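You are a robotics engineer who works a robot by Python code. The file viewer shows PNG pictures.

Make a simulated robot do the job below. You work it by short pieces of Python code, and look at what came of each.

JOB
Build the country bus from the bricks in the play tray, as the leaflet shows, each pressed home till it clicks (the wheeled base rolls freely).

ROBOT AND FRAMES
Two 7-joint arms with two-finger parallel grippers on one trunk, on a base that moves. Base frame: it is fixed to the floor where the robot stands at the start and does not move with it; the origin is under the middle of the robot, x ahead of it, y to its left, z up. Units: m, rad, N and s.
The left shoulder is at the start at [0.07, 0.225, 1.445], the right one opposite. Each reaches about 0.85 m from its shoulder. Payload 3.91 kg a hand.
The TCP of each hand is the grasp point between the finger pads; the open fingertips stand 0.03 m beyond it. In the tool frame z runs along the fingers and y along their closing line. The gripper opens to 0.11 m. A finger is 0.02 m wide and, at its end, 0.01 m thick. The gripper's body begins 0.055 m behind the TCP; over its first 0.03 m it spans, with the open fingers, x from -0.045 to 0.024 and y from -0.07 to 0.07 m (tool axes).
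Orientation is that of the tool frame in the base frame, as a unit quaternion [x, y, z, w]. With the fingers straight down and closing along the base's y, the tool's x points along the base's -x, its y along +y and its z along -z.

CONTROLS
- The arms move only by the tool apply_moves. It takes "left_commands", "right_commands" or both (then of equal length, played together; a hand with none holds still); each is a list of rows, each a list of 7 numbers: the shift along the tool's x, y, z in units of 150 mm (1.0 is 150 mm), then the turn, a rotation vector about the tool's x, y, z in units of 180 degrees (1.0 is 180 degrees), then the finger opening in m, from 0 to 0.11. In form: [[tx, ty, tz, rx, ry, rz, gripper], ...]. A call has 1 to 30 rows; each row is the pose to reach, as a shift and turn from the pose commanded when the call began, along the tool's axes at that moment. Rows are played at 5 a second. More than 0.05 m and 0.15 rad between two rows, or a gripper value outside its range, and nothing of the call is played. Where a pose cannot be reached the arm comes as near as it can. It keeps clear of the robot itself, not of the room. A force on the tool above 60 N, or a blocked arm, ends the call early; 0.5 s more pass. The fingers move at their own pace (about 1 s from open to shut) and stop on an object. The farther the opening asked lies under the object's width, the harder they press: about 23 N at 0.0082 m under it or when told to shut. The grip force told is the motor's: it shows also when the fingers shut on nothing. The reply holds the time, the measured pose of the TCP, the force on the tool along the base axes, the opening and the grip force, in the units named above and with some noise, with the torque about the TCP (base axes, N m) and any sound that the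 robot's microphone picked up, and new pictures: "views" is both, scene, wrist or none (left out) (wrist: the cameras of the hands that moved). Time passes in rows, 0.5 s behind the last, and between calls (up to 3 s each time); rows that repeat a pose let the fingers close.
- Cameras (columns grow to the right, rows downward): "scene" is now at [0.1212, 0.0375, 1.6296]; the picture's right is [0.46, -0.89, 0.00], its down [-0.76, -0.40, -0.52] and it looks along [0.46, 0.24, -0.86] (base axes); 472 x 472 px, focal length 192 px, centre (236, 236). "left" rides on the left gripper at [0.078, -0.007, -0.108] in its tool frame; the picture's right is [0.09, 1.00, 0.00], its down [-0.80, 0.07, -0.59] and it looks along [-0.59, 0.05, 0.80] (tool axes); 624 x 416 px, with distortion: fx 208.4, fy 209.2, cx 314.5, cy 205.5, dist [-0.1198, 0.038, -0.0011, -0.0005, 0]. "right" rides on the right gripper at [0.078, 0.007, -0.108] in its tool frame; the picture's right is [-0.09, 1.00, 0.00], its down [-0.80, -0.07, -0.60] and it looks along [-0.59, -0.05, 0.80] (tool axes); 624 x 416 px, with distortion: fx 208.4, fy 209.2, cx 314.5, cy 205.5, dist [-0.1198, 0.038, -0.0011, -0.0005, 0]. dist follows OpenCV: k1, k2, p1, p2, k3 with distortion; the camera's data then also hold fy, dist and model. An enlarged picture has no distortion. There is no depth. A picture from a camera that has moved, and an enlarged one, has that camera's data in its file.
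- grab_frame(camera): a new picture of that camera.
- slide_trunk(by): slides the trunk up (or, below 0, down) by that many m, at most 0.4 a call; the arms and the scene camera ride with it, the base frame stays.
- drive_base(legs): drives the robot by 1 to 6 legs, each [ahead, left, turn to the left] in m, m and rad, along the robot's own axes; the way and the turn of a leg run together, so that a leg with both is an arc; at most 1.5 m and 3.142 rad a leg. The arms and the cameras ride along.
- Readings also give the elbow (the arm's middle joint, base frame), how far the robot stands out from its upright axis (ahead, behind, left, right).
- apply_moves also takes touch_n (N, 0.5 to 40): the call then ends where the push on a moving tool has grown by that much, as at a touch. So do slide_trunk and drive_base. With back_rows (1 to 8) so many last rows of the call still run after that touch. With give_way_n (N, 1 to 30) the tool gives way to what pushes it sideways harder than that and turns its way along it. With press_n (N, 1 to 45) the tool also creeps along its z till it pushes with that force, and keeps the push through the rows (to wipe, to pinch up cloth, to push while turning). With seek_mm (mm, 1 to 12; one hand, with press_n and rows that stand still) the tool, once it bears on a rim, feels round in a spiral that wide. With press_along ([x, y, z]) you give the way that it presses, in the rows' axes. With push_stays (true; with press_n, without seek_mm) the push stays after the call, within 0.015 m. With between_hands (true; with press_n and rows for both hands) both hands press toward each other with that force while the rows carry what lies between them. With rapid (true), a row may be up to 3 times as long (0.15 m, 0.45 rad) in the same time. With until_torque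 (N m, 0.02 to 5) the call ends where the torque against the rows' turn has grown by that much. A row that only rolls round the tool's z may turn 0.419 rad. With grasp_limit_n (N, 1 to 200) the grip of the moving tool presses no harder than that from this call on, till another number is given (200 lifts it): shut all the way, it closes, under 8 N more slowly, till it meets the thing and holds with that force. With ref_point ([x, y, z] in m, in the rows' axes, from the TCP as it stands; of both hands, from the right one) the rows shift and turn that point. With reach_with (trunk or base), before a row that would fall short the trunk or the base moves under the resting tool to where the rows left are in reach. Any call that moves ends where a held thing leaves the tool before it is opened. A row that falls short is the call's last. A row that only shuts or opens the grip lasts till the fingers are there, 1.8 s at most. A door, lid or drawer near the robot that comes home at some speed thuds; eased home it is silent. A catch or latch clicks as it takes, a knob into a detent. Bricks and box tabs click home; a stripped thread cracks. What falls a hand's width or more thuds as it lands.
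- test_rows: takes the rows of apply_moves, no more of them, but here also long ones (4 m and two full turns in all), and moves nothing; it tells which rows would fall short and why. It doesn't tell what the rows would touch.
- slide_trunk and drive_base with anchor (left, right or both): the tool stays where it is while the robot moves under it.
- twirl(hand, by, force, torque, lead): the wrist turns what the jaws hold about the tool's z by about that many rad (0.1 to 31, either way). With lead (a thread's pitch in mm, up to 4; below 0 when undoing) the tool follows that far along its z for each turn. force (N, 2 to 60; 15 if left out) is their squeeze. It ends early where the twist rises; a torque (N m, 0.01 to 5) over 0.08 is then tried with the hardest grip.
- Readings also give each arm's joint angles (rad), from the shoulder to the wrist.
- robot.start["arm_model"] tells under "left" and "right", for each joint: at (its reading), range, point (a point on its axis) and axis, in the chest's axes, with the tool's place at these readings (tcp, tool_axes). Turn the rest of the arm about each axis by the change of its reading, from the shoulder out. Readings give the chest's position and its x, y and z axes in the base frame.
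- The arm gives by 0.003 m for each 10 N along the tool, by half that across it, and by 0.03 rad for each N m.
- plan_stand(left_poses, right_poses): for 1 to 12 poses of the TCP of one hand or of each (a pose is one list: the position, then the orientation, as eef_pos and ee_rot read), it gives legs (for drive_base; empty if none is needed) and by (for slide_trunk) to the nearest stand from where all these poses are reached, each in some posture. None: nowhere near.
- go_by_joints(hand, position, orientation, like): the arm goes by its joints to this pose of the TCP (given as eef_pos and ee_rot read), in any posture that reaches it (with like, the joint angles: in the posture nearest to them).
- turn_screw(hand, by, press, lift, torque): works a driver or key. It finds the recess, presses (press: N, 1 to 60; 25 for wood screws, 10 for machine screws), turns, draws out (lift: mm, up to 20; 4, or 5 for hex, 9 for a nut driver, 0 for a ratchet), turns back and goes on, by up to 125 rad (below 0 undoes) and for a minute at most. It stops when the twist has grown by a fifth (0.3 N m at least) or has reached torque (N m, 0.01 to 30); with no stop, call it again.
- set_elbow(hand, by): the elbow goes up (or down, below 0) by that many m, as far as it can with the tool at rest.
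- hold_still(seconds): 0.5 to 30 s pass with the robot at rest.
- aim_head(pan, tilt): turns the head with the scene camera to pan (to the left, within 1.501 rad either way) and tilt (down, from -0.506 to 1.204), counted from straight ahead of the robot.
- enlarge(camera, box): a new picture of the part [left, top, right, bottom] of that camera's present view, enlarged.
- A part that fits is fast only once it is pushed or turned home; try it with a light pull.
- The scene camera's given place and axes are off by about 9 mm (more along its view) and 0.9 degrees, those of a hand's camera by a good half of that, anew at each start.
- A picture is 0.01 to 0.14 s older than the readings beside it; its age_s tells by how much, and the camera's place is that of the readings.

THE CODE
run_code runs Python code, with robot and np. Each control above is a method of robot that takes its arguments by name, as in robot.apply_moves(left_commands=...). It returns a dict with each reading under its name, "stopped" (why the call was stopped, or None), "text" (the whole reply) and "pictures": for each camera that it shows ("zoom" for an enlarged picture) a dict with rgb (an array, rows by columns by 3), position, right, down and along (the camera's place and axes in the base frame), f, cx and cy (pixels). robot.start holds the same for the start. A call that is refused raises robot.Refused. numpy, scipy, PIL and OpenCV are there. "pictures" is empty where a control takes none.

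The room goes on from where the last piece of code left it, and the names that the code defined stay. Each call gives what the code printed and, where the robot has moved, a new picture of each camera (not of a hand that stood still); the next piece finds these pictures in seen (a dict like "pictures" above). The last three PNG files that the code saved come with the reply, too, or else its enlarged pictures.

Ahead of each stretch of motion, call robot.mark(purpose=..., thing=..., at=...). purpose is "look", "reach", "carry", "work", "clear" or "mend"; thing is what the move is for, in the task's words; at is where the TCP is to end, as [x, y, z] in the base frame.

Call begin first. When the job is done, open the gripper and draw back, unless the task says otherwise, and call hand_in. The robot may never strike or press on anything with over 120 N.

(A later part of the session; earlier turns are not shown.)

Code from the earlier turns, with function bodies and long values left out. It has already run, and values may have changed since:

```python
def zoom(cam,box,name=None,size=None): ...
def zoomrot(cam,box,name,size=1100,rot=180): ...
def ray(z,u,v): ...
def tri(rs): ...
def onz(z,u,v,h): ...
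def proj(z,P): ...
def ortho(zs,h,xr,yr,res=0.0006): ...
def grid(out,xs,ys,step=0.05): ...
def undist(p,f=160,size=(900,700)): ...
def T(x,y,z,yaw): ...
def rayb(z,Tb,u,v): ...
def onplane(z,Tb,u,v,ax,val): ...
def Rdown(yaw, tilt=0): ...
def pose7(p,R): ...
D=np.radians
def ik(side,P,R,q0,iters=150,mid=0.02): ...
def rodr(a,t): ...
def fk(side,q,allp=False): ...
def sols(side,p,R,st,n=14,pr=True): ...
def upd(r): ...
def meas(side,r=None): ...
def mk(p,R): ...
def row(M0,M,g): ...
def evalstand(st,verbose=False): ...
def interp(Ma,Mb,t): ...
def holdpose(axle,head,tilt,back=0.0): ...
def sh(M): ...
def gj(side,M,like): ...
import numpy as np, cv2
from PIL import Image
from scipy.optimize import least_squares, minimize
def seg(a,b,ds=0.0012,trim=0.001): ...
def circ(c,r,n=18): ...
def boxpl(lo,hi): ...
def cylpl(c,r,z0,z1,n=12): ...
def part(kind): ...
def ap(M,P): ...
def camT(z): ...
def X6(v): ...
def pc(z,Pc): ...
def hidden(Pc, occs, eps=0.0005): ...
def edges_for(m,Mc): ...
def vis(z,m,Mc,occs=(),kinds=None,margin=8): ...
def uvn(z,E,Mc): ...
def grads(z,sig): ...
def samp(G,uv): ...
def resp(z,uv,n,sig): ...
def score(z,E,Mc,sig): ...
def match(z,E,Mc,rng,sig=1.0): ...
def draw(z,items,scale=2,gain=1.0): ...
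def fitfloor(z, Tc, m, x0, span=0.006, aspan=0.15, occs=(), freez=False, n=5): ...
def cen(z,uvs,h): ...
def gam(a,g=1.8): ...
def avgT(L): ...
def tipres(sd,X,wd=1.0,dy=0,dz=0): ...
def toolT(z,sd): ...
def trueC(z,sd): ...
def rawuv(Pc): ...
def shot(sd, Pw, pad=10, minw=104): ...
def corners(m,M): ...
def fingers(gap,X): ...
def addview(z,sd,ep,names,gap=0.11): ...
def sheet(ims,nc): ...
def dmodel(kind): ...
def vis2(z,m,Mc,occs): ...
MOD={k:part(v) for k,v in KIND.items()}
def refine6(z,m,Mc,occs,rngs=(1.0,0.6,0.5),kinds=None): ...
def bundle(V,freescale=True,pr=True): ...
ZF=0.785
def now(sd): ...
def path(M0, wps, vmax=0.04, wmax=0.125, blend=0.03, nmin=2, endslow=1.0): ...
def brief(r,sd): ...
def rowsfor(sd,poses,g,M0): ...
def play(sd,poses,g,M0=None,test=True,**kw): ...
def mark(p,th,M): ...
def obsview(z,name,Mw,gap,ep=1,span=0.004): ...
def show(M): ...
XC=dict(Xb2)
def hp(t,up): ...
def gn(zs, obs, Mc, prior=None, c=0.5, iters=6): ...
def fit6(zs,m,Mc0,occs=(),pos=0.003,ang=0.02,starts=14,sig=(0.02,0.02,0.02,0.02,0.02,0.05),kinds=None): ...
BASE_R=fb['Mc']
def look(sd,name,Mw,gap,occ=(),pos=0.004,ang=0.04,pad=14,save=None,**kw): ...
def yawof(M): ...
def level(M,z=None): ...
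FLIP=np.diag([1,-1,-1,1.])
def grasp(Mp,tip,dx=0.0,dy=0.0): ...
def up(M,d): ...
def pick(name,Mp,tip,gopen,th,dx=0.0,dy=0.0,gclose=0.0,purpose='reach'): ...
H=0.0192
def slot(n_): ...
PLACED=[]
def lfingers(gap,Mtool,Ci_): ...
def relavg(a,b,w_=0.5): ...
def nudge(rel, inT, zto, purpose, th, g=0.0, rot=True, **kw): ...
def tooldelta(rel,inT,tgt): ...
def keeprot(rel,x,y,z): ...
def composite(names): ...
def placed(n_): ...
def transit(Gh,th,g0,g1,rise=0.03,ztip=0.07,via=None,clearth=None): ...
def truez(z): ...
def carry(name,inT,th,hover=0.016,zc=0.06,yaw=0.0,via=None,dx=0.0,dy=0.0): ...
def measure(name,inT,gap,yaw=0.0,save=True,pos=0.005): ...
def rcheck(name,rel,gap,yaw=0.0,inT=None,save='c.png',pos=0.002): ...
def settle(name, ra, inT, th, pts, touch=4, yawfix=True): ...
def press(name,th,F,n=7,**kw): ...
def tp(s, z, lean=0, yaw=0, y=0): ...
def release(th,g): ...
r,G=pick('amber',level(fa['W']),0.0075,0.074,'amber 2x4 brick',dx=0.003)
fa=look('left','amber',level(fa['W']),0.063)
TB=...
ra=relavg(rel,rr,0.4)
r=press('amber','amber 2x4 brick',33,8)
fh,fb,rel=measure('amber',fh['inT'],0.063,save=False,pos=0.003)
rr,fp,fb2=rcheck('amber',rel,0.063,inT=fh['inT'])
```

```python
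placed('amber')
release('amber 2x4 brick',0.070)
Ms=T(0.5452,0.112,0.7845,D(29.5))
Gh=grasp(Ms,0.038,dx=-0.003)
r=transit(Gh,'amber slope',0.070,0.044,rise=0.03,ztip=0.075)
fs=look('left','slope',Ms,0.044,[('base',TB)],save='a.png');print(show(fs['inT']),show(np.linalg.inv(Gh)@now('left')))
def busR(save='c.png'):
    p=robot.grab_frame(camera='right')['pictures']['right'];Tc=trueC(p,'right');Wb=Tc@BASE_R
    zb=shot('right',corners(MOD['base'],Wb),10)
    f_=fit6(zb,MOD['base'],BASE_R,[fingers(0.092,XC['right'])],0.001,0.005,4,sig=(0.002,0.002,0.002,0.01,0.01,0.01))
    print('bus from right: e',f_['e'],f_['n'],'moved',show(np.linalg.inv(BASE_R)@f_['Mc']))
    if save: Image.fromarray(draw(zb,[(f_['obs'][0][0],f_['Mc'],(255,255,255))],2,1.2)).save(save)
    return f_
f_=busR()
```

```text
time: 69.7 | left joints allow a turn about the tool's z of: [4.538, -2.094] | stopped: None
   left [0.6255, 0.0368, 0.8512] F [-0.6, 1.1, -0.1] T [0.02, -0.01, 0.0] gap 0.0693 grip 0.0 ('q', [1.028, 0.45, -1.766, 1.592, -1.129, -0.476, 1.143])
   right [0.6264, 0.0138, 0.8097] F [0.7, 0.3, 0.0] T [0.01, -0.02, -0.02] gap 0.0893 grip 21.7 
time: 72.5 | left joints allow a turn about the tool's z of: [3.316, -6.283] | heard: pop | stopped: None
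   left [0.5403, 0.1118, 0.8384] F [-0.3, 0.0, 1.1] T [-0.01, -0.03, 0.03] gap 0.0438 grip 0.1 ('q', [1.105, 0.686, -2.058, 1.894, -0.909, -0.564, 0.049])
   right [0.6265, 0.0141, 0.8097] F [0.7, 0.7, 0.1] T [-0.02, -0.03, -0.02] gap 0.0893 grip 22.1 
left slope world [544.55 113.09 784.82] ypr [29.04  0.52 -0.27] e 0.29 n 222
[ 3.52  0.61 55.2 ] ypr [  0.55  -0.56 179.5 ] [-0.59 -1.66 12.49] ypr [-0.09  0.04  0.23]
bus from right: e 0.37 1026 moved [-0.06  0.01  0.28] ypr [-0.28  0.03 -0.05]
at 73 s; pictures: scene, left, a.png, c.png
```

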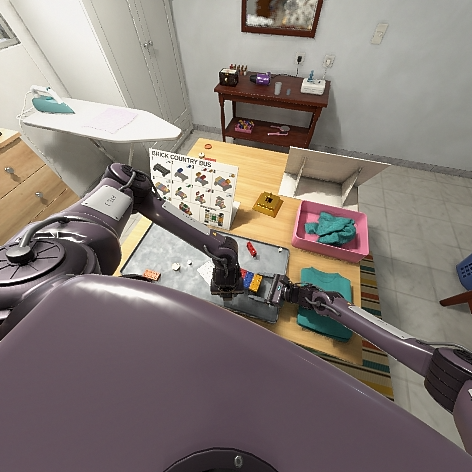

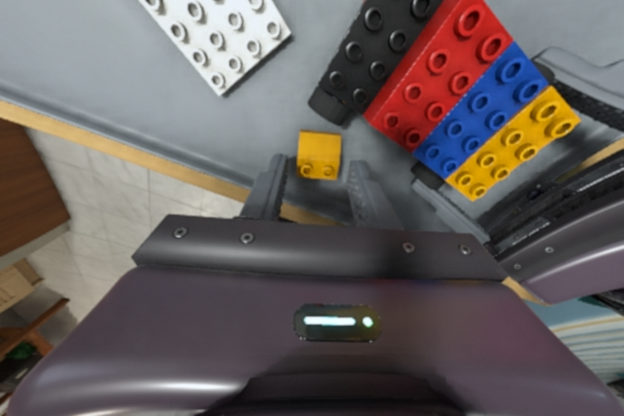

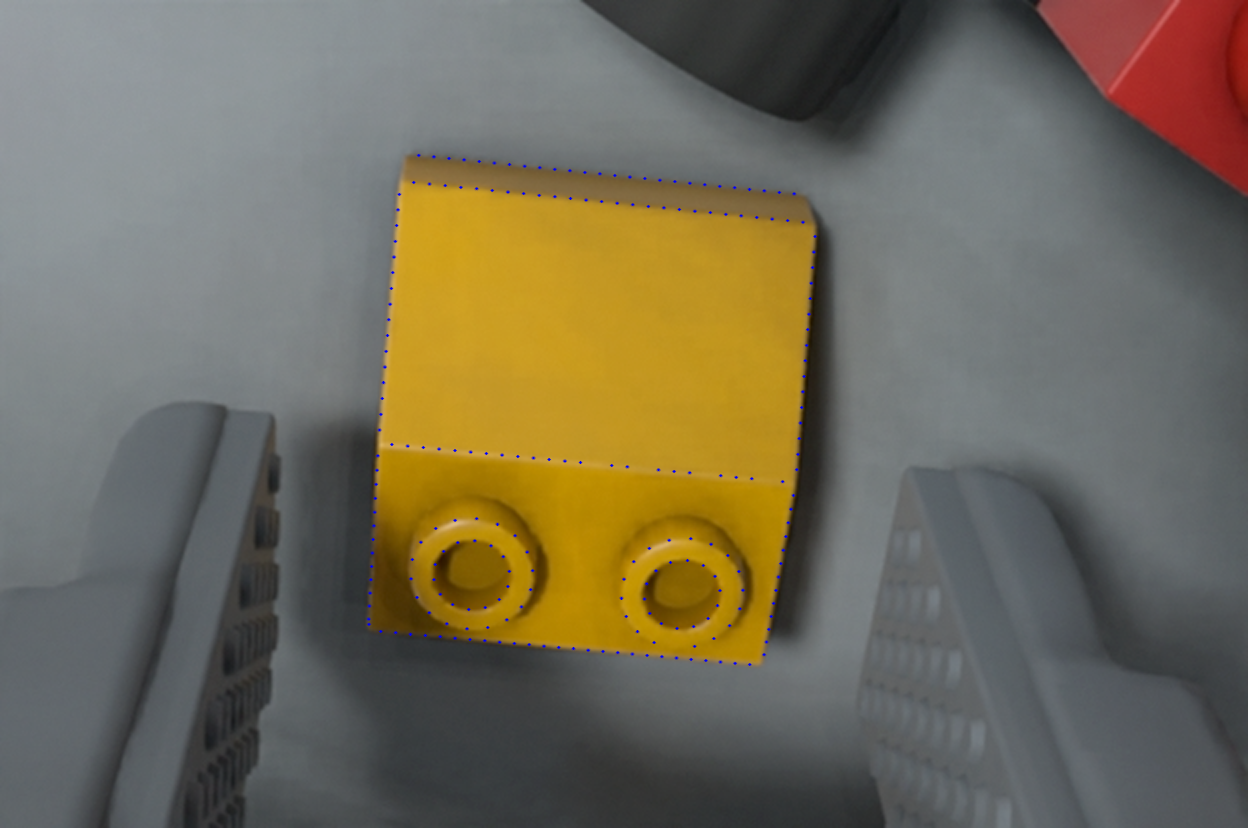

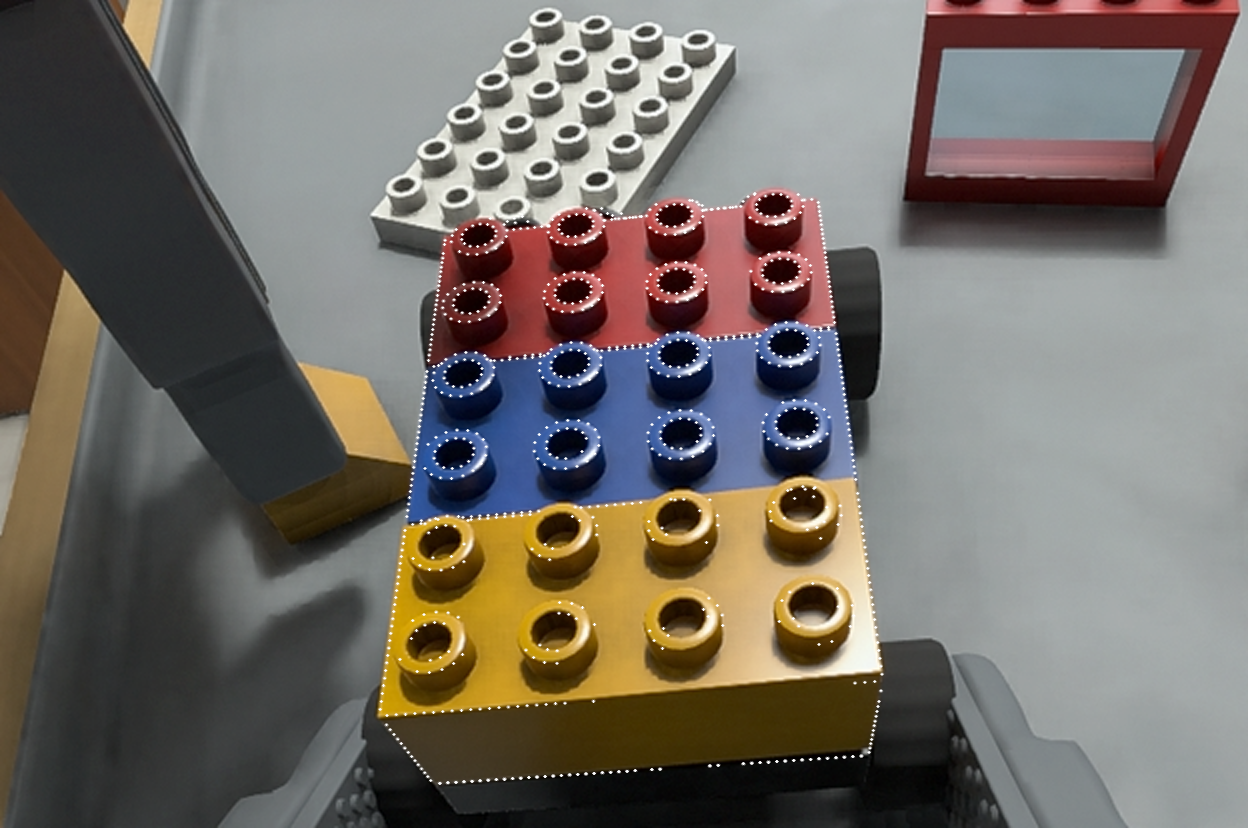

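```python
PLACED.remove('amber');MOD['base']=composite(PLACED)
rr,fp,fb2=rcheck('amber',T(0,0,0.0015,0),0.063,inT=None,pos=0.002)
fb=look('left','base',TB,0.044,[('amber',TB@slot('amber'))],pos=0.003,ang=0.015,pad=6)
fa=look('left','amber',fb['W']@slot('amber')@rr,0.044,[('base',fb['W'])],pos=0.002,ang=0.015,save='a.png');print(show(np.linalg.inv(fb['W']@slot('amber'))@fa['W']))
for n_ in ('blue','red'):
    f1=look('left',n_,fb['W']@slot(n_),0.044,[('amber',fa['W'])]+[(k,fb['W']@slot(k)) for k in('blue','red') if k!=n_],pos=0.001,ang=0.01);print(n_,show(np.linalg.inv(fb['W']@slot(n_))@f1['W']))
```

```text
right cam: rel [0.01 0.04 0.88] ypr [ 0.1   0.06 -1.66] e 0.21 0.4 731 476 base moved [-0.04 -0.01  0.27] ypr [-0.03 -0.02  0.04]
left base world [621.8   82.19 817.3 ] ypr [93.54  0.81  0.02] e 0.32 n 1055
left amber world [625.06  34.48 818.44] ypr [93.8   0.3  -2.03] e 0.24 n 358
[ 0.17 -0.32  0.46] ypr [ 0.26 -0.52 -2.05]
left blue world [622.83  66.19 817.58] ypr [93.51  0.95 -0.04] e 0.28 n 379
blue [-0.03 -0.04  0.05] ypr [-0.02  0.14 -0.05]
left red world [620.76  98.18 817.21] ypr [93.5   0.68  0.09] e 0.19 n 413
red [0.02 0.05 0.14] ypr [-0.03 -0.14  0.07]
at 73 s; pictures: c.png, a.png
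```

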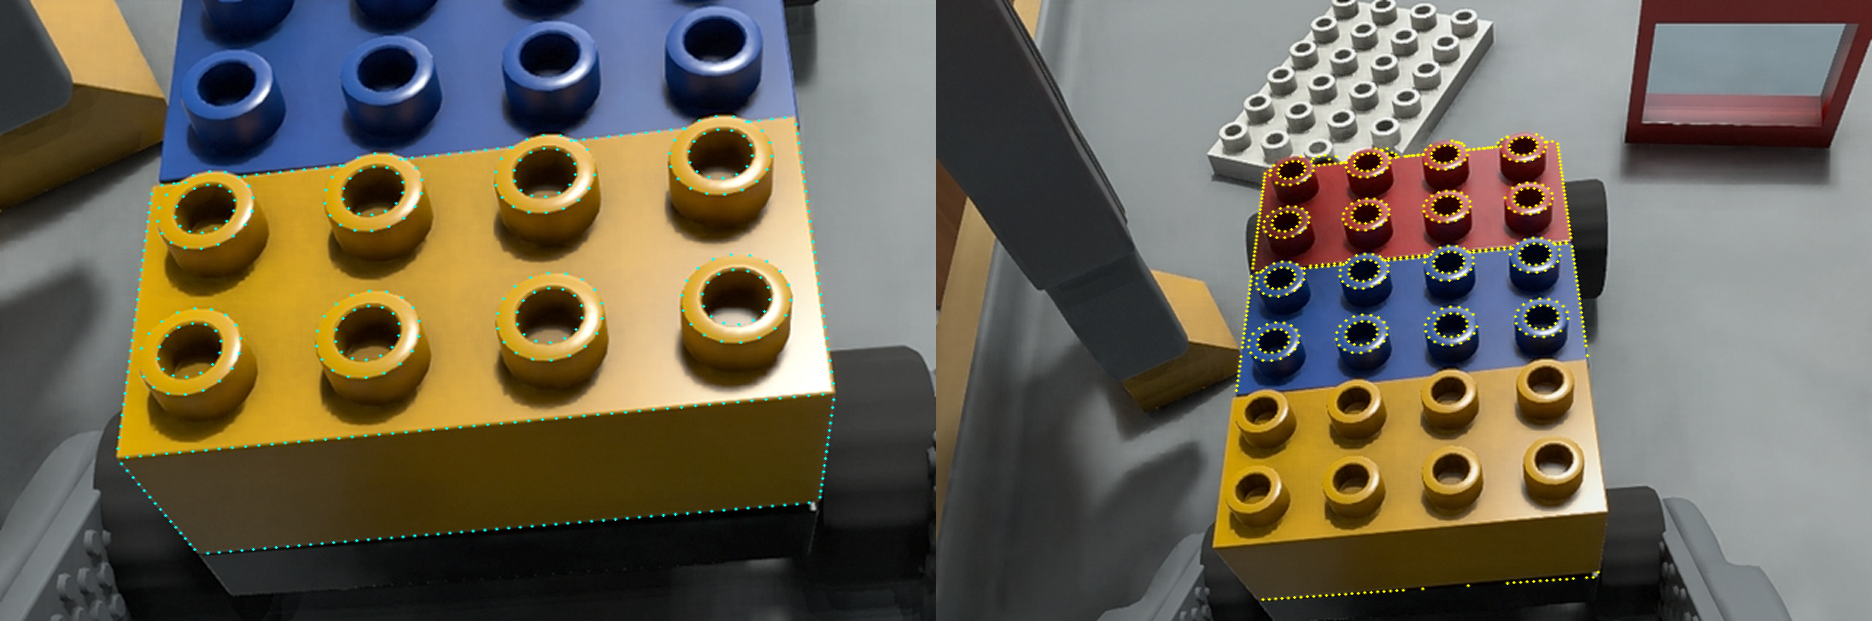

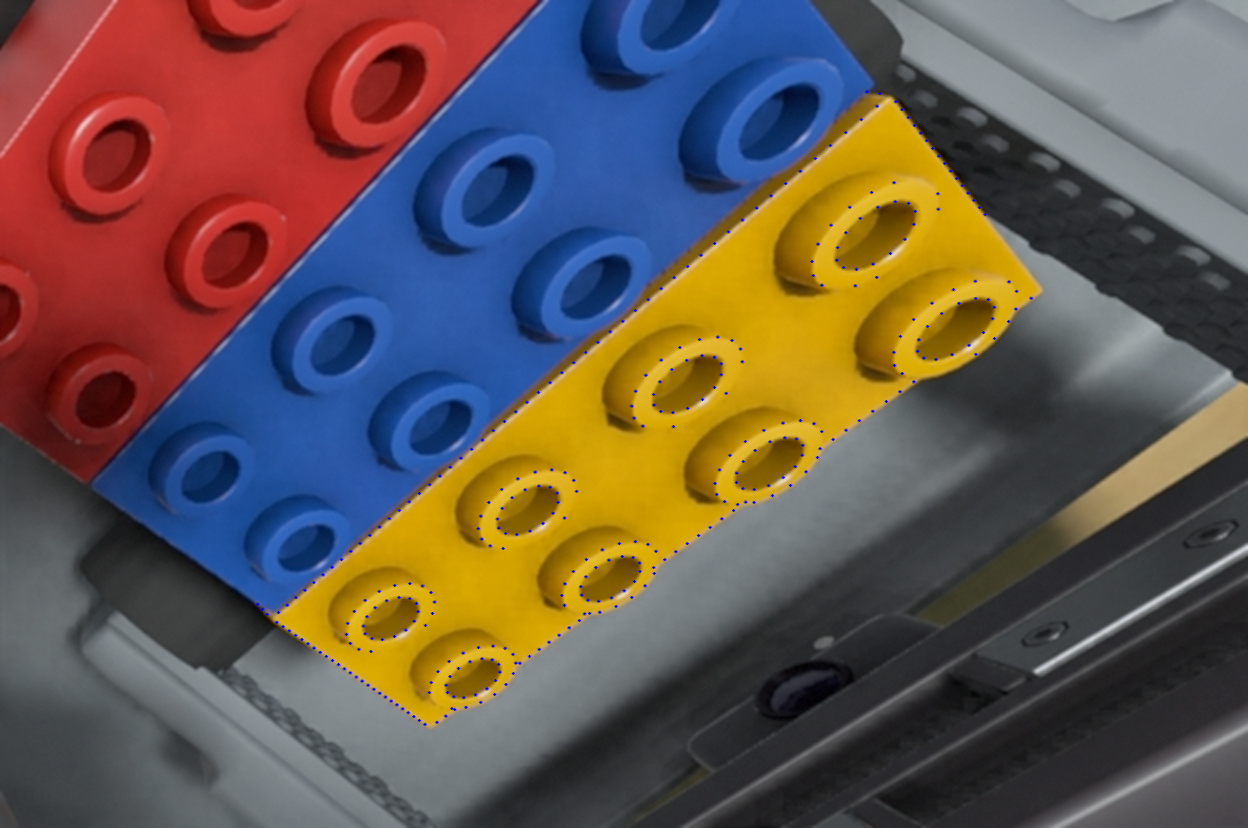

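```python
TB=level(fb['W'],0.8165)
M0=now('left');Gp=TB@T(-0.045,-0.002,H+0.0043+0.03,0)@FLIP
Gh=up(Gp,0.012);zt=Gh[2,3]+0.014
A=up(M0,zt-M0[2,3]);B=up(Gh,0.014)
ps=path(M0,[A,B,Gh],vmax=0.04,wmax=0.13,blend=0.025)
mark('mend','amber 2x4 brick',Gp)
r=play('left',ps,0.038,M0)
fb=look('left','base',TB,0.038,[('amber',TB@slot('amber'))],pos=0.003,ang=0.015,pad=6)
print(show(np.linalg.inv(fb['W'])@now('left')@T(0,0,0.03,0)))
```

```text
time: 75.7 | left joints allow a turn about the tool's z of: [4.712, -1.92] | stopped: None
   left [0.6259, 0.0391, 0.8823] F [-0.3, 0.3, -0.7] T [-0.03, 0.0, 0.02] gap 0.0375 grip 0.1 ('q', [1.098, 0.475, -1.765, 1.682, -1.197, -0.445, 1.227])
   right [0.6264, 0.0139, 0.8097] F [0.2, 0.6, 0.5] T [-0.01, -0.01, -0.02] gap 0.0893 grip 21.3 
left base world [624.45  83.63 817.08] ypr [93.7   0.08  0.03] e 0.31 n 917
[-44.22  -0.55  35.54] ypr [   0.08    0.14 -179.88]
at 76 s; pictures: scene, left, 368_zoom.png
```

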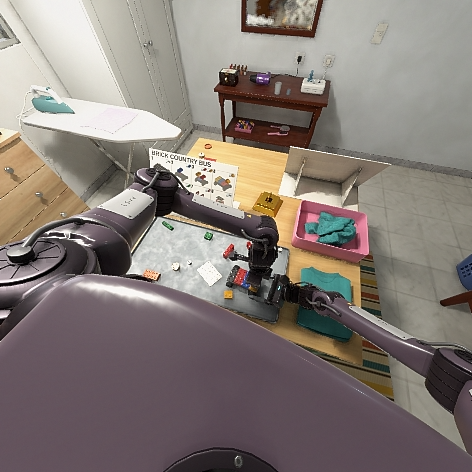

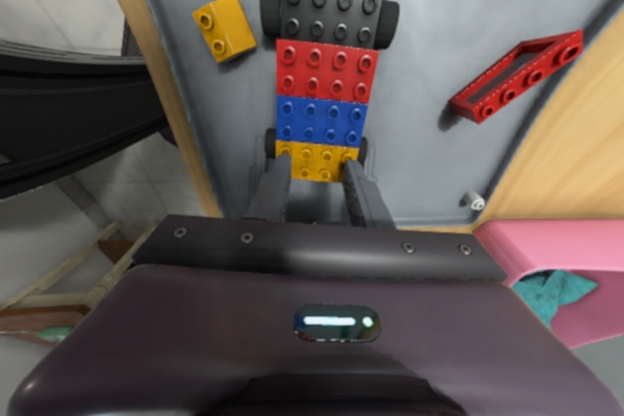

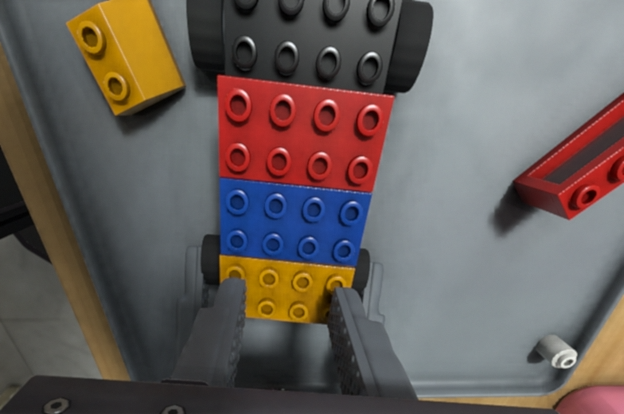

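```python
mark('mend','amber 2x4 brick',Gp)
rows=[[-0.002/0.15,0,d/0.15,0,0,0,0.038] for d in (0.004,0.008,0.010,0.012,0.014,0.016)]
r=upd(robot.apply_moves(left_commands=rows,touch_n=4));brief(r,'left')
r=upd(robot.apply_moves(left_commands=[[0,0,0,0,0,0,0.038]]*8,press_n=33));brief(r,'left')
rr,fp,fb2=rcheck('amber',T(0,0,0.0003,0),0.063,inT=None,pos=0.002)
fb=look('left','base',TB,0.038,[('amber',TB@slot('amber'))],pos=0.003,ang=0.015,pad=6)
print(show(np.linalg.inv(fb['W'])@now('left')@T(0,0,0.03,0)))
```

```text
time: 77.4 | left joints allow a turn about the tool's z of: [4.712, -1.92] | stopped in row 5 (left hand): the force on the tool changed by as much as was asked; the commanded pose now lies on the row's line, as far along as the tool got | stopped: stopped in row 5 (left hand): the force on the tool changed by as much as was asked; the commanded pose now lies on the row's line, as far along as the tool got
   left [0.6265, 0.0349, 0.8733] F [-0.9, -0.6, 0.5] T [0.01, -0.01, 0.01] gap 0.0376 grip 0.0 ('q', [1.082, 0.457, -1.772, 1.649, -1.176, -0.452, 1.206])
   right [0.6265, 0.014, 0.8095] F [1.1, -0.4, 0.1] T [-0.01, 0.01, 0.0] gap 0.0893 grip 21.5 
time: 79.1 | left joints allow a turn about the tool's z of: [4.538, -2.094] | heard: click | stopped: None
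   left [0.6264, 0.0347, 0.8702] F [-3.8, 2.3, 31.8] T [0.17, 0.06, 0.01] gap 0.0379 grip 0.1 ('q', [1.077, 0.452, -1.77, 1.634, -1.171, -0.452, 1.194])
   right [0.6263, 0.0139, 0.8093] F [2.9, 0.3, 0.0] T [0.02, 0.08, 0.01] gap 0.0893 grip 22.2 
right cam: rel [ 0.03  0.06 -0.04] ypr [ 0.02  0.17 -0.04] e 0.26 0.36 698 411 base moved [-0.19 -0.02  0.53] ypr [ 0.02 -0.22  0.04]
left base world [623.51  82.16 816.48] ypr [93.68 -0.04  0.04] e 0.32 n 917
[-47.68  -1.27  23.88] ypr [ -0.03   0.2  179.87]
at 79 s; pictures: scene, left, c.png
```

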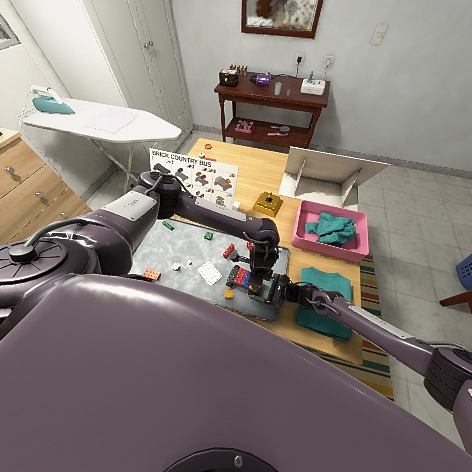

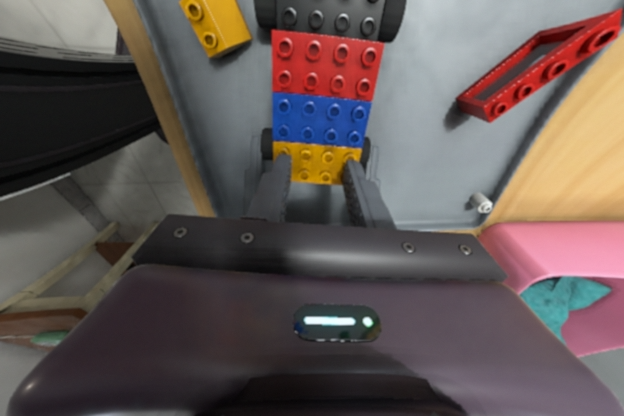

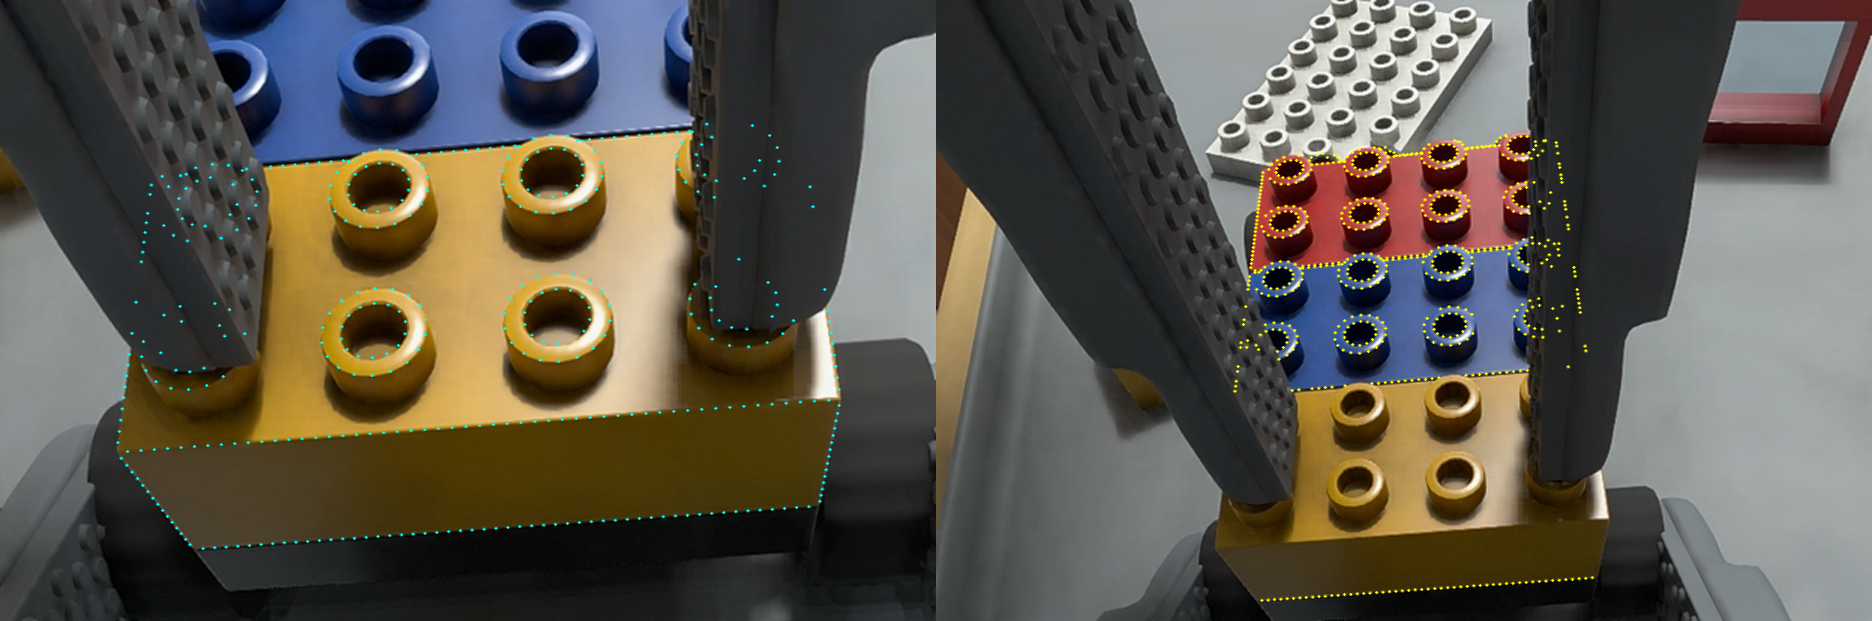

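```python
placed('amber');TB=level(fb['W'],0.8165)
def transit(Gh,th,g0,g1,sink=0.0,rise=0.03,ztip=0.07,via=None,clearth=None):
    Mn=now('left');M0=up(Mn,-sink);zt=max(ZF+ztip+0.03,Mn[2,3]+rise+0.012)
    A=up(Mn,zt-Mn[2,3]);E_=up(Gh,max(0,max(ZF+0.06+0.03,Gh[2,3]+0.015,zt-0.02)-Gh[2,3]))
    ps=path(Mn,[up(Mn,rise+0.012),interp(A,E_,0.06)]+([] if via is None else via)+[interp(A,E_,0.96),Gh],vmax=0.042,wmax=0.13,blend=0.024,endslow=1.3)
    k=[i for i,M in enumerate(ps) if M[2,3]>Mn[2,3]+rise][0]
    g=[g0 if i<=k+1 else g1 for i in range(len(ps))]
    mark('reach',th,Gh);return play('left',ps,g,M0)
Ms=level(fs['W'])
Gh=grasp(Ms,0.033,dx=-0.003)
r=transit(Gh,'amber slope',0.038,0.044,sink=0.010,rise=0.012,ztip=0.075)
fs=look('left','slope',Ms,0.044,[('base',TB)],save='a.png');print(show(fs['inT']),show(np.linalg.inv(Gh)@now('left')))
f_=busR()
```

```text
time: 82.0 | left joints allow a turn about the tool's z of: [3.316, -3.142] | stopped: None
   left [0.5414, 0.1119, 0.8444] F [0.0, -0.3, -0.7] T [0.02, -0.02, 0.02] gap 0.0436 grip 0.2 ('q', [1.121, 0.691, -2.058, 1.911, -0.925, -0.559, 0.051])
   right [0.6264, 0.0142, 0.8098] F [0.3, 0.7, 0.0] T [-0.01, -0.06, 0.03] gap 0.0893 grip 21.4 
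left slope world [545.15 113.02 784.79] ypr [28.91  0.52 -0.2 ] e 0.28 n 226
[ 2.78  0.3  60.92] ypr [ -0.21  -0.57 179.6 ] [0.65 0.25 2.11] ypr [0.34 0.05 0.2 ]
bus from right: e 0.23 1242 moved [-0.05 -0.01  0.26] ypr [-0.01  0.01  0.01]
at 82 s; pictures: scene, left, a.png, c.png
```

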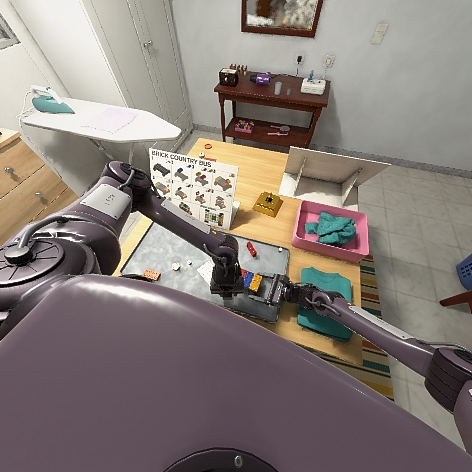

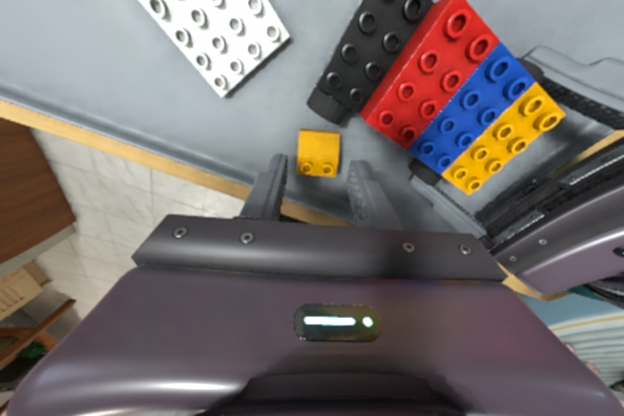

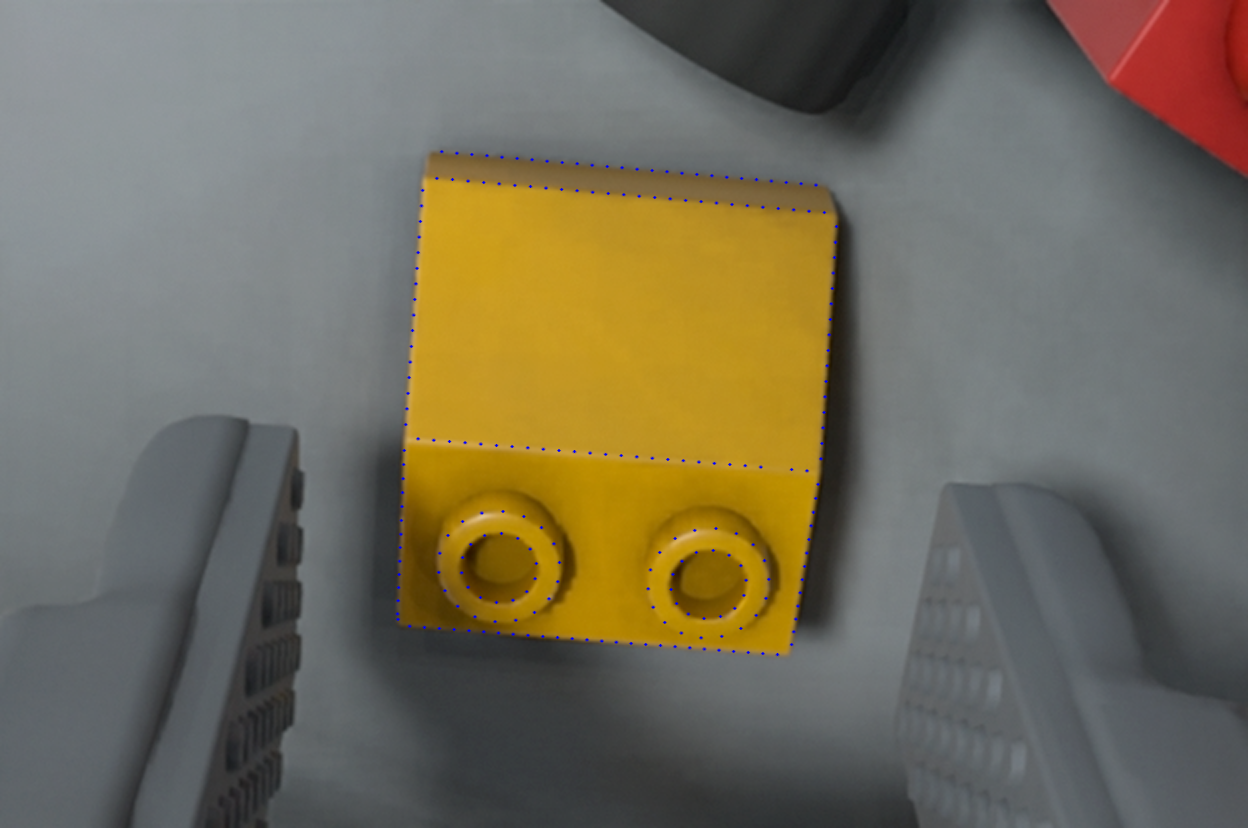

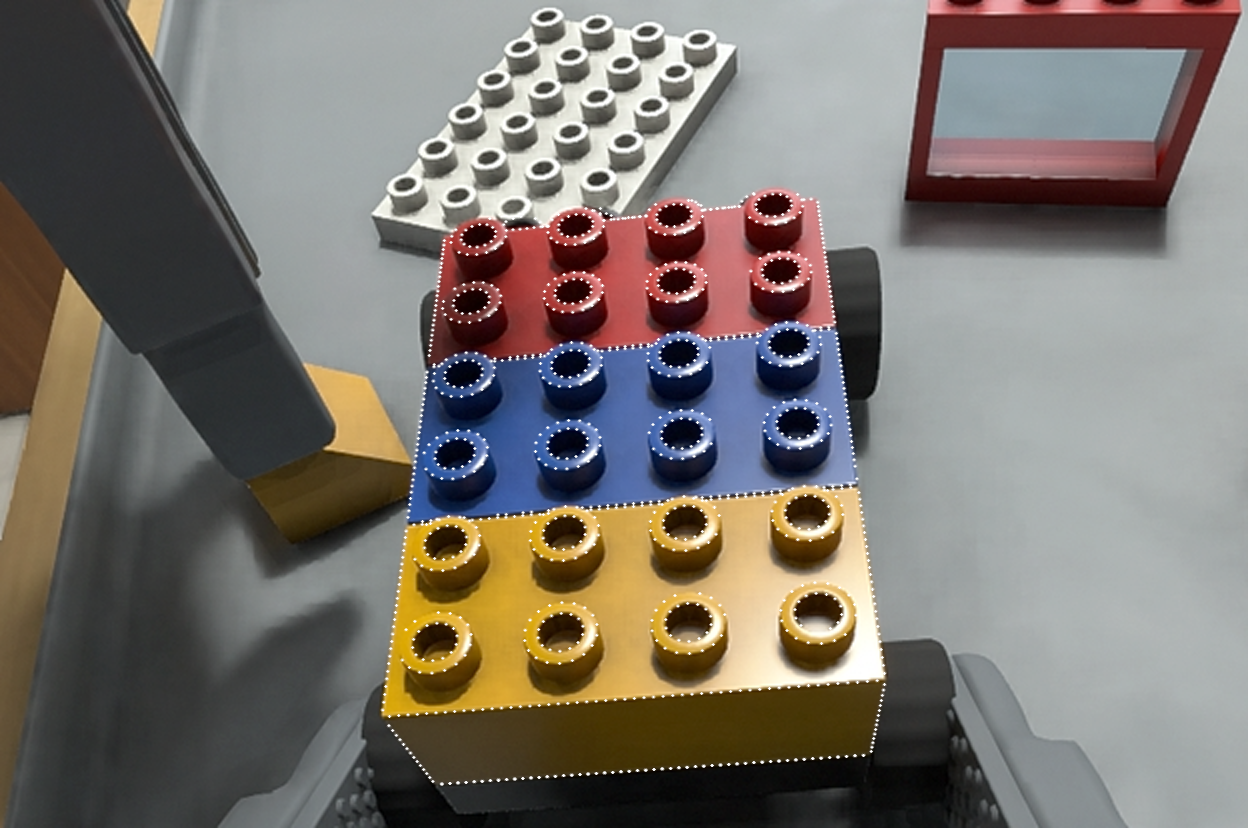

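```python
def carry(name,inT,th,hover=0.016,zc=0.06,yaw=0.0,via=None,dx=0.0,dy=0.0,lift=0.025):
    M0=now('left');Gt=level(TB)@slot(name)@T(dx,dy,hover,yaw)@np.linalg.inv(inT)
    zt=max(ZF+zc+inT[2,3],Gt[2,3]+0.018)
    A=M0.copy();A[2,3]=zt;A=interp(A,up(Gt,zt-Gt[2,3]),0.04);B=interp(A,up(Gt,zt-Gt[2,3]),0.97)
    ps=path(M0,[up(M0,lift),A]+([] if via is None else via)+[B,Gt],vmax=0.042,wmax=0.13,blend=0.03,endslow=1.4)
    mark('carry',th,Gt);r=play('left',ps,0.0,M0);return r,Gt
r,G=pick('slope',level(fs['W']),0.007,0.044,'amber slope',dx=-0.002)
fs=look('left','slope',level(fs['W']),0.031,[('base',TB)]);print(show(fs['inT']),show(np.linalg.inv(G)@now('left')))
if r['stopped'] is None and r['left_finger_gap']>0.028 and fs['e']<0.5:
    r,Gt=carry('slope',fs['inT'],'amber slope',hover=0.017,dx=0.007,zc=0.066,lift=0.045)
    fh,fb,rel=measure('slope',fs['inT'],0.031);TB=level(fb['W']);print(show(np.linalg.inv(Gt)@now('left')))
    rr,fp,fb2=rcheck('slope',rel,0.031,inT=fh['inT'])
```

```text
time: 83.3 | left joints allow a turn about the tool's z of: [3.316, -6.283] | stopped: None
   left [0.5406, 0.1132, 0.8221] F [0.4, -0.2, 0.4] T [0.0, -0.02, 0.0] gap 0.0436 grip 0.0 ('q', [1.087, 0.672, -2.089, 1.845, -0.841, -0.552, -0.003])
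   right [0.6264, 0.0142, 0.8097] F [0.2, 0.0, -0.3] T [-0.01, -0.01, 0.0] gap 0.0893 grip 21.8 
time: 84.7 | left joints allow a turn about the tool's z of: [3.316, -6.283] | stopped: None
   left [0.5408, 0.1121, 0.8225] F [0.1, 0.6, 1.0] T [0.0, -0.04, -0.03] gap 0.0306 grip 23.3 ('q', [1.086, 0.668, -2.087, 1.845, -0.845, -0.557, 0.002])
   right [0.6264, 0.0142, 0.8096] F [-0.1, -0.2, 1.0] T [0.02, -0.03, 0.01] gap 0.0893 grip 21.5 
left slope world [542.96 113.57 784.16] ypr [29.31  0.4   0.02] e 0.32 n 176
[ 2.4   0.15 38.18] ypr [  -0.1    -0.3  -179.97] [-1.98 -1.68 -0.55] ypr [-0.29 -0.1  -0.02]
time: 87.8 | left joints allow a turn about the tool's z of: [4.363, -2.094] | stopped: None
   left [0.62, 0.1355, 0.8713] F [-0.3, -0.1, 0.2] T [0.02, 0.0, -0.03] gap 0.0306 grip 23.1 ('q', [1.117, 0.761, -1.834, 1.791, -1.07, -0.431, 1.025])
   right [0.6264, 0.0142, 0.8097] F [1.3, 0.6, -0.1] T [-0.02, 0.0, 0.03] gap 0.0893 grip 21.6 
left slope world [621.43 138.5  833.  ] ypr [93.68 -0.02  0.09] e 0.39 n 177
left base world [623.78  81.31 815.29] ypr [93.51  0.22  0.07] e 0.28 n 124
in hand [ 2.41  0.15 38.03] ypr [  -0.16   -0.18 -179.98] 
rel to slot [ 9.16 -1.12 17.94] ypr [ 0.18 -0.25  0.03]
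[1.41 1.6  0.65] ypr [ 0.06 -0.1   0.1 ]
right cam: rel [ 9.09 -1.12 16.56] ypr [-0.06 -0.61  0.36] e 0.24 0.22 1249 163 base moved [-0.18 -0.04  0.32] ypr [-0.    0.02 -0.01]
at 88 s; pictures: scene, left, a.png, b.png, c.png
```

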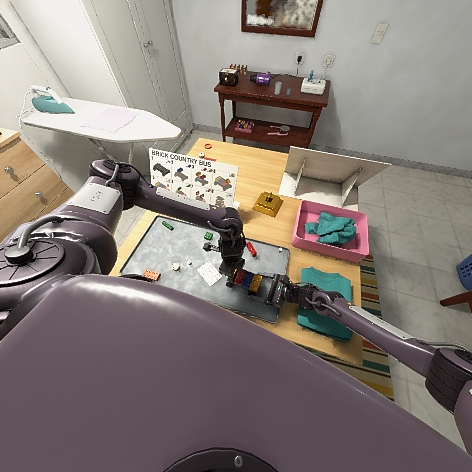

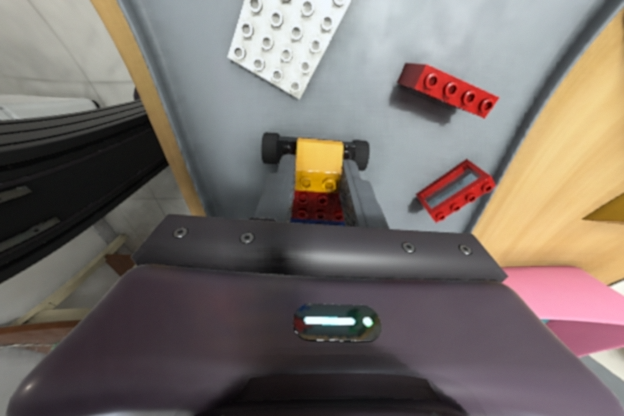

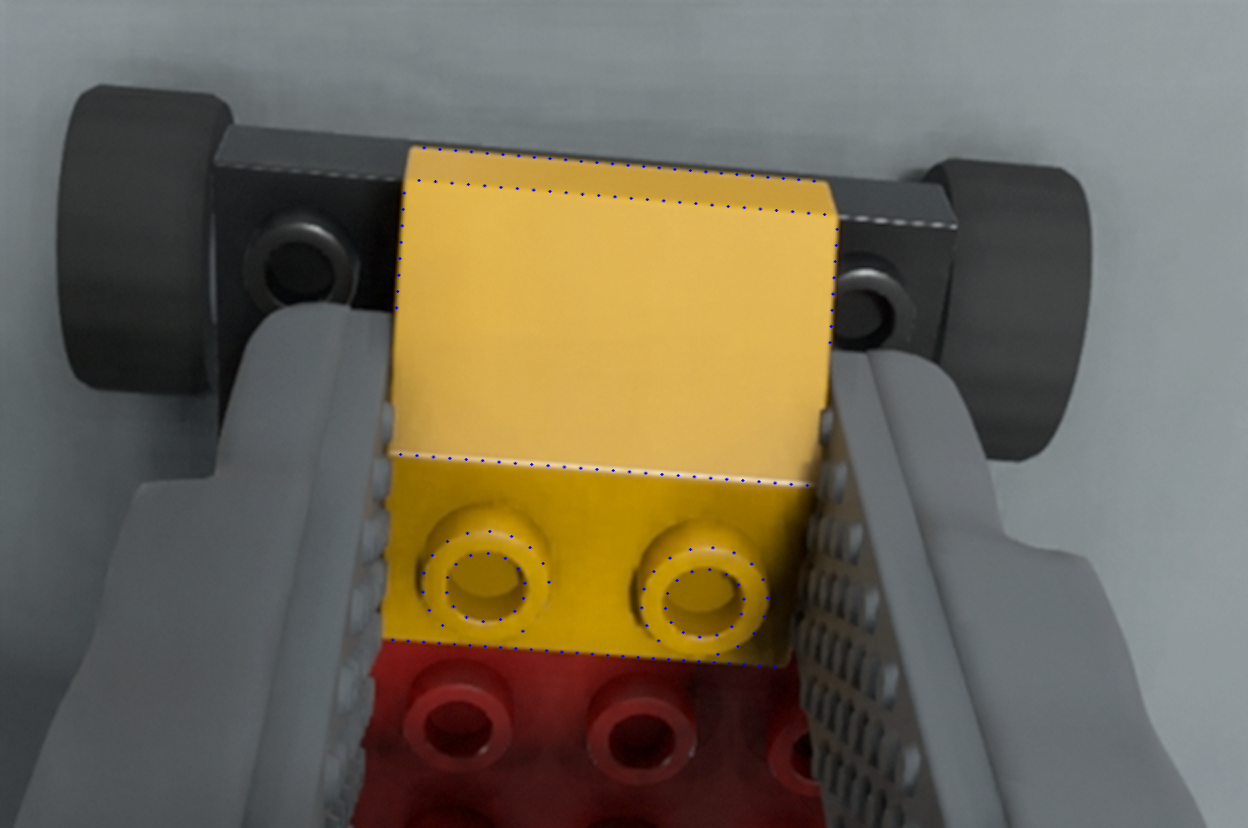

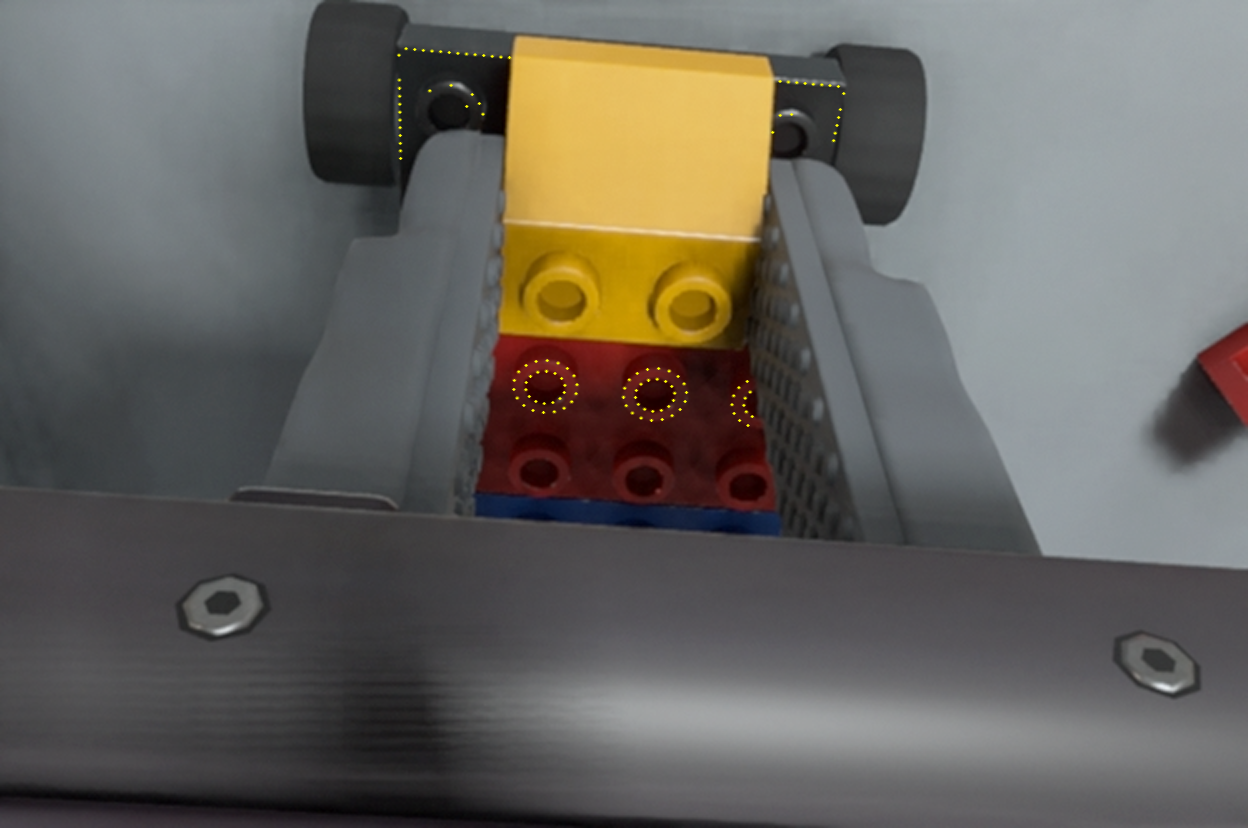

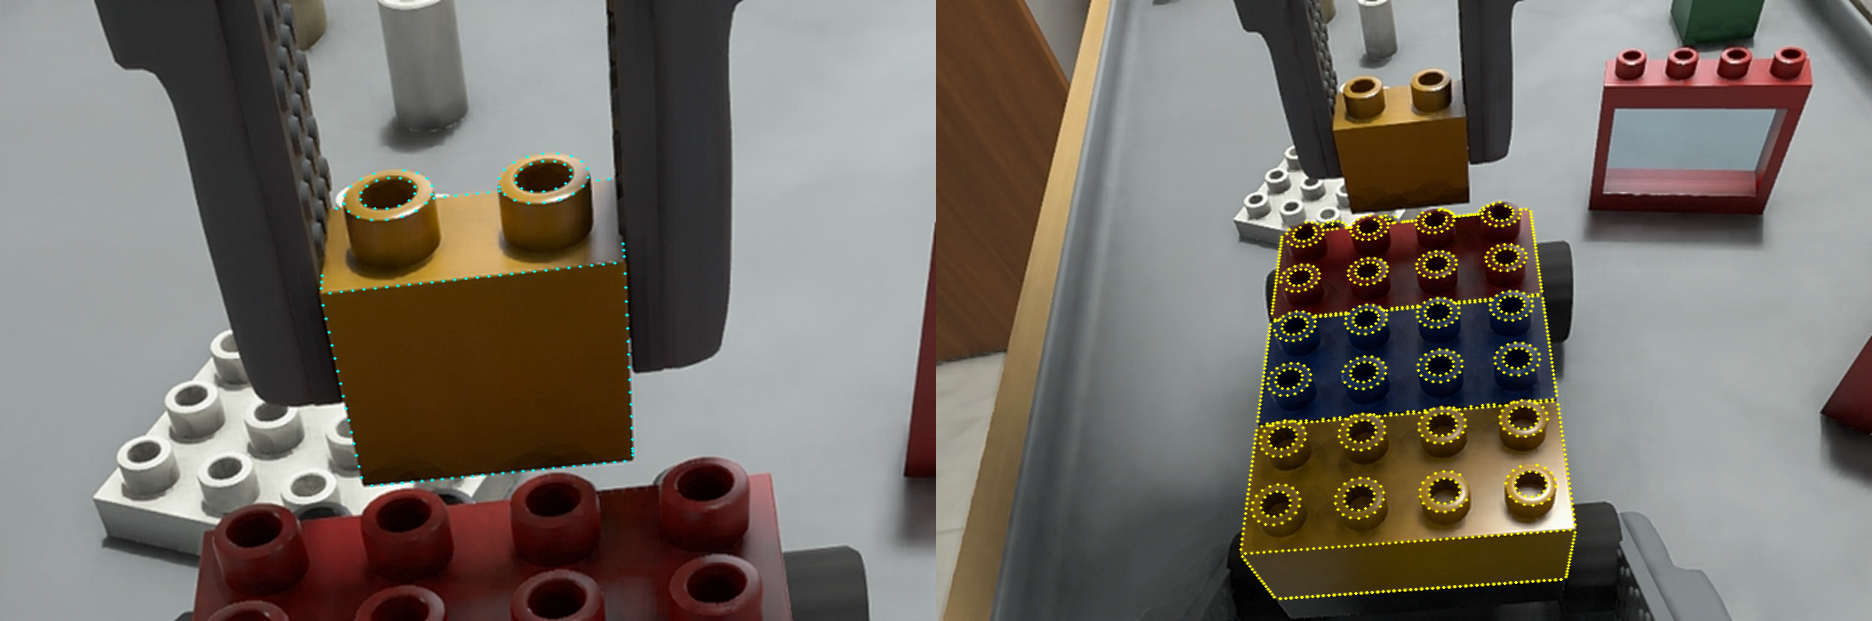

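```python
def joint(name,fh,fb,fp,fb2,yaw=0.0,pr=True):
    Sl=slot(name)@T(0,0,0,yaw);r0=np.linalg.inv(fb['Mc']@Sl)@fh['Mc'];Tc=fb['W']@np.linalg.inv(fb['Mc'])
    def rs(f_,M,w_):
        E,q,n,wt=f_['obs'][0];z=f_['zs'][0];return ((pc(z,ap(M,E[:,:3]))-q)*n).sum(1)*wt*w_
    def res(x):
        rel=r0@X6(x[:6]);BL=fb['Mc']@X6(x[6:12]);BR=fb2['Mc']@X6(x[12:18]);W=Tc@BL
        out=[rs(fh,BL@Sl@rel,0.3),rs(fb,BL,0.3),rs(fb2,BR,0.3),[(W[2,3]-0.8165)/0.0008,W[2,0]/0.005,W[2,1]/0.005],x[5:6]*(1e3 if name[:4]=='lamp' else 0)]
        if fp is not None: out.append(rs(fp,BR@Sl@rel,0.3))
        if name[:4]=='lamp': out.append((XC['left']@BL@Sl@rel)[:2,2]/0.01)
        return np.concatenate(out)
    s=least_squares(res,np.zeros(18),x_scale=[1e-3]*3+[1e-2]*3+[1e-3]*3+[1e-2]*3+[1e-3]*3+[1e-2]*3)
    s=least_squares(res,s.x,loss='soft_l1',f_scale=0.3,x_scale='jac')
    rel=r0@X6(s.x[:6]);BL=fb['Mc']@X6(s.x[6:12]);inT=XC['left']@BL@Sl@rel
    if pr: print('JOINT rel',show(rel),'| inT',show(inT),'| med',np.median(np.abs(s.fun/0.3)).round(2))
    return rel,inT
ra,inT=joint('slope',fh,fb,fp,fb2)
r=settle('slope',ra,inT,'amber slope',[(0.0045,0,0.013),(0.0012,0,0.009),(0.0002,0,0.0065),(0,0,0.005),(0,0,0.0035),(0,0,0.002),(0,0,0.0005),(0,0,-0.001),(0,0,-0.002)],touch=3)
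TB=level(TB,0.8165)
fh,fb,rel=measure('slope',inT,0.031,save=False,pos=0.002)
rr,fp,fb2=rcheck('slope',rel,0.031,inT=fh['inT']);ra,inT=joint('slope',fh,fb,fp,fb2)
```

```text
JOINT rel [ 8.73 -1.15 16.8 ] ypr [-0.04 -0.76  0.39] | inT [ 2.39  0.09 38.33] ypr [  -0.06    0.52 -179.72] | med 0.27
time: 89.7 | left joints allow a turn about the tool's z of: [4.363, -2.094] | stopped in row 7 (left hand): the force on the tool changed by as much as was asked; the commanded pose now lies on the row's line, as far along as the tool got | stopped: stopped in row 7 (left hand): the force on the tool changed by as much as was asked; the commanded pose now lies on the row's line, as far along as the tool got
   left [0.6187, 0.1279, 0.8578] F [-0.2, 0.3, -1.1] T [0.05, -0.02, 0.0] gap 0.0306 grip 23.4 ('q', [1.086, 0.738, -1.84, 1.761, -1.026, -0.445, 1.005])
   right [0.6266, 0.014, 0.8096] F [-0.6, 0.1, 0.0] T [-0.02, -0.01, 0.01] gap 0.0893 grip 21.8 
left slope world [620.69 128.58 821.82] ypr [93.59 -0.02 -0.14] e 0.31 n 175
left base world [623.8   79.85 817.62] ypr [93.46  0.15  0.09] e 0.28 n 164
in hand [ 2.57  0.08 37.98] ypr [  -0.1     0.66 -179.8 ] 
rel to slot [0.82 0.17 4.32] ypr [ 0.13 -0.17 -0.23]
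right cam: rel [1.   0.15 2.78] ypr [ 0.02  0.21 -0.13] e 0.26 0.31 1226 106 base moved [-0.26 -0.04  0.69] ypr [-0.02 -0.38 -0.01]
JOINT rel [0.34 0.09 3.26] ypr [ 0.04 -0.03 -0.1 ] | inT [ 2.37  0.12 38.47] ypr [  -0.09    0.72 -179.76] | med 0.3
at 90 s; pictures: scene, left, c.png
```

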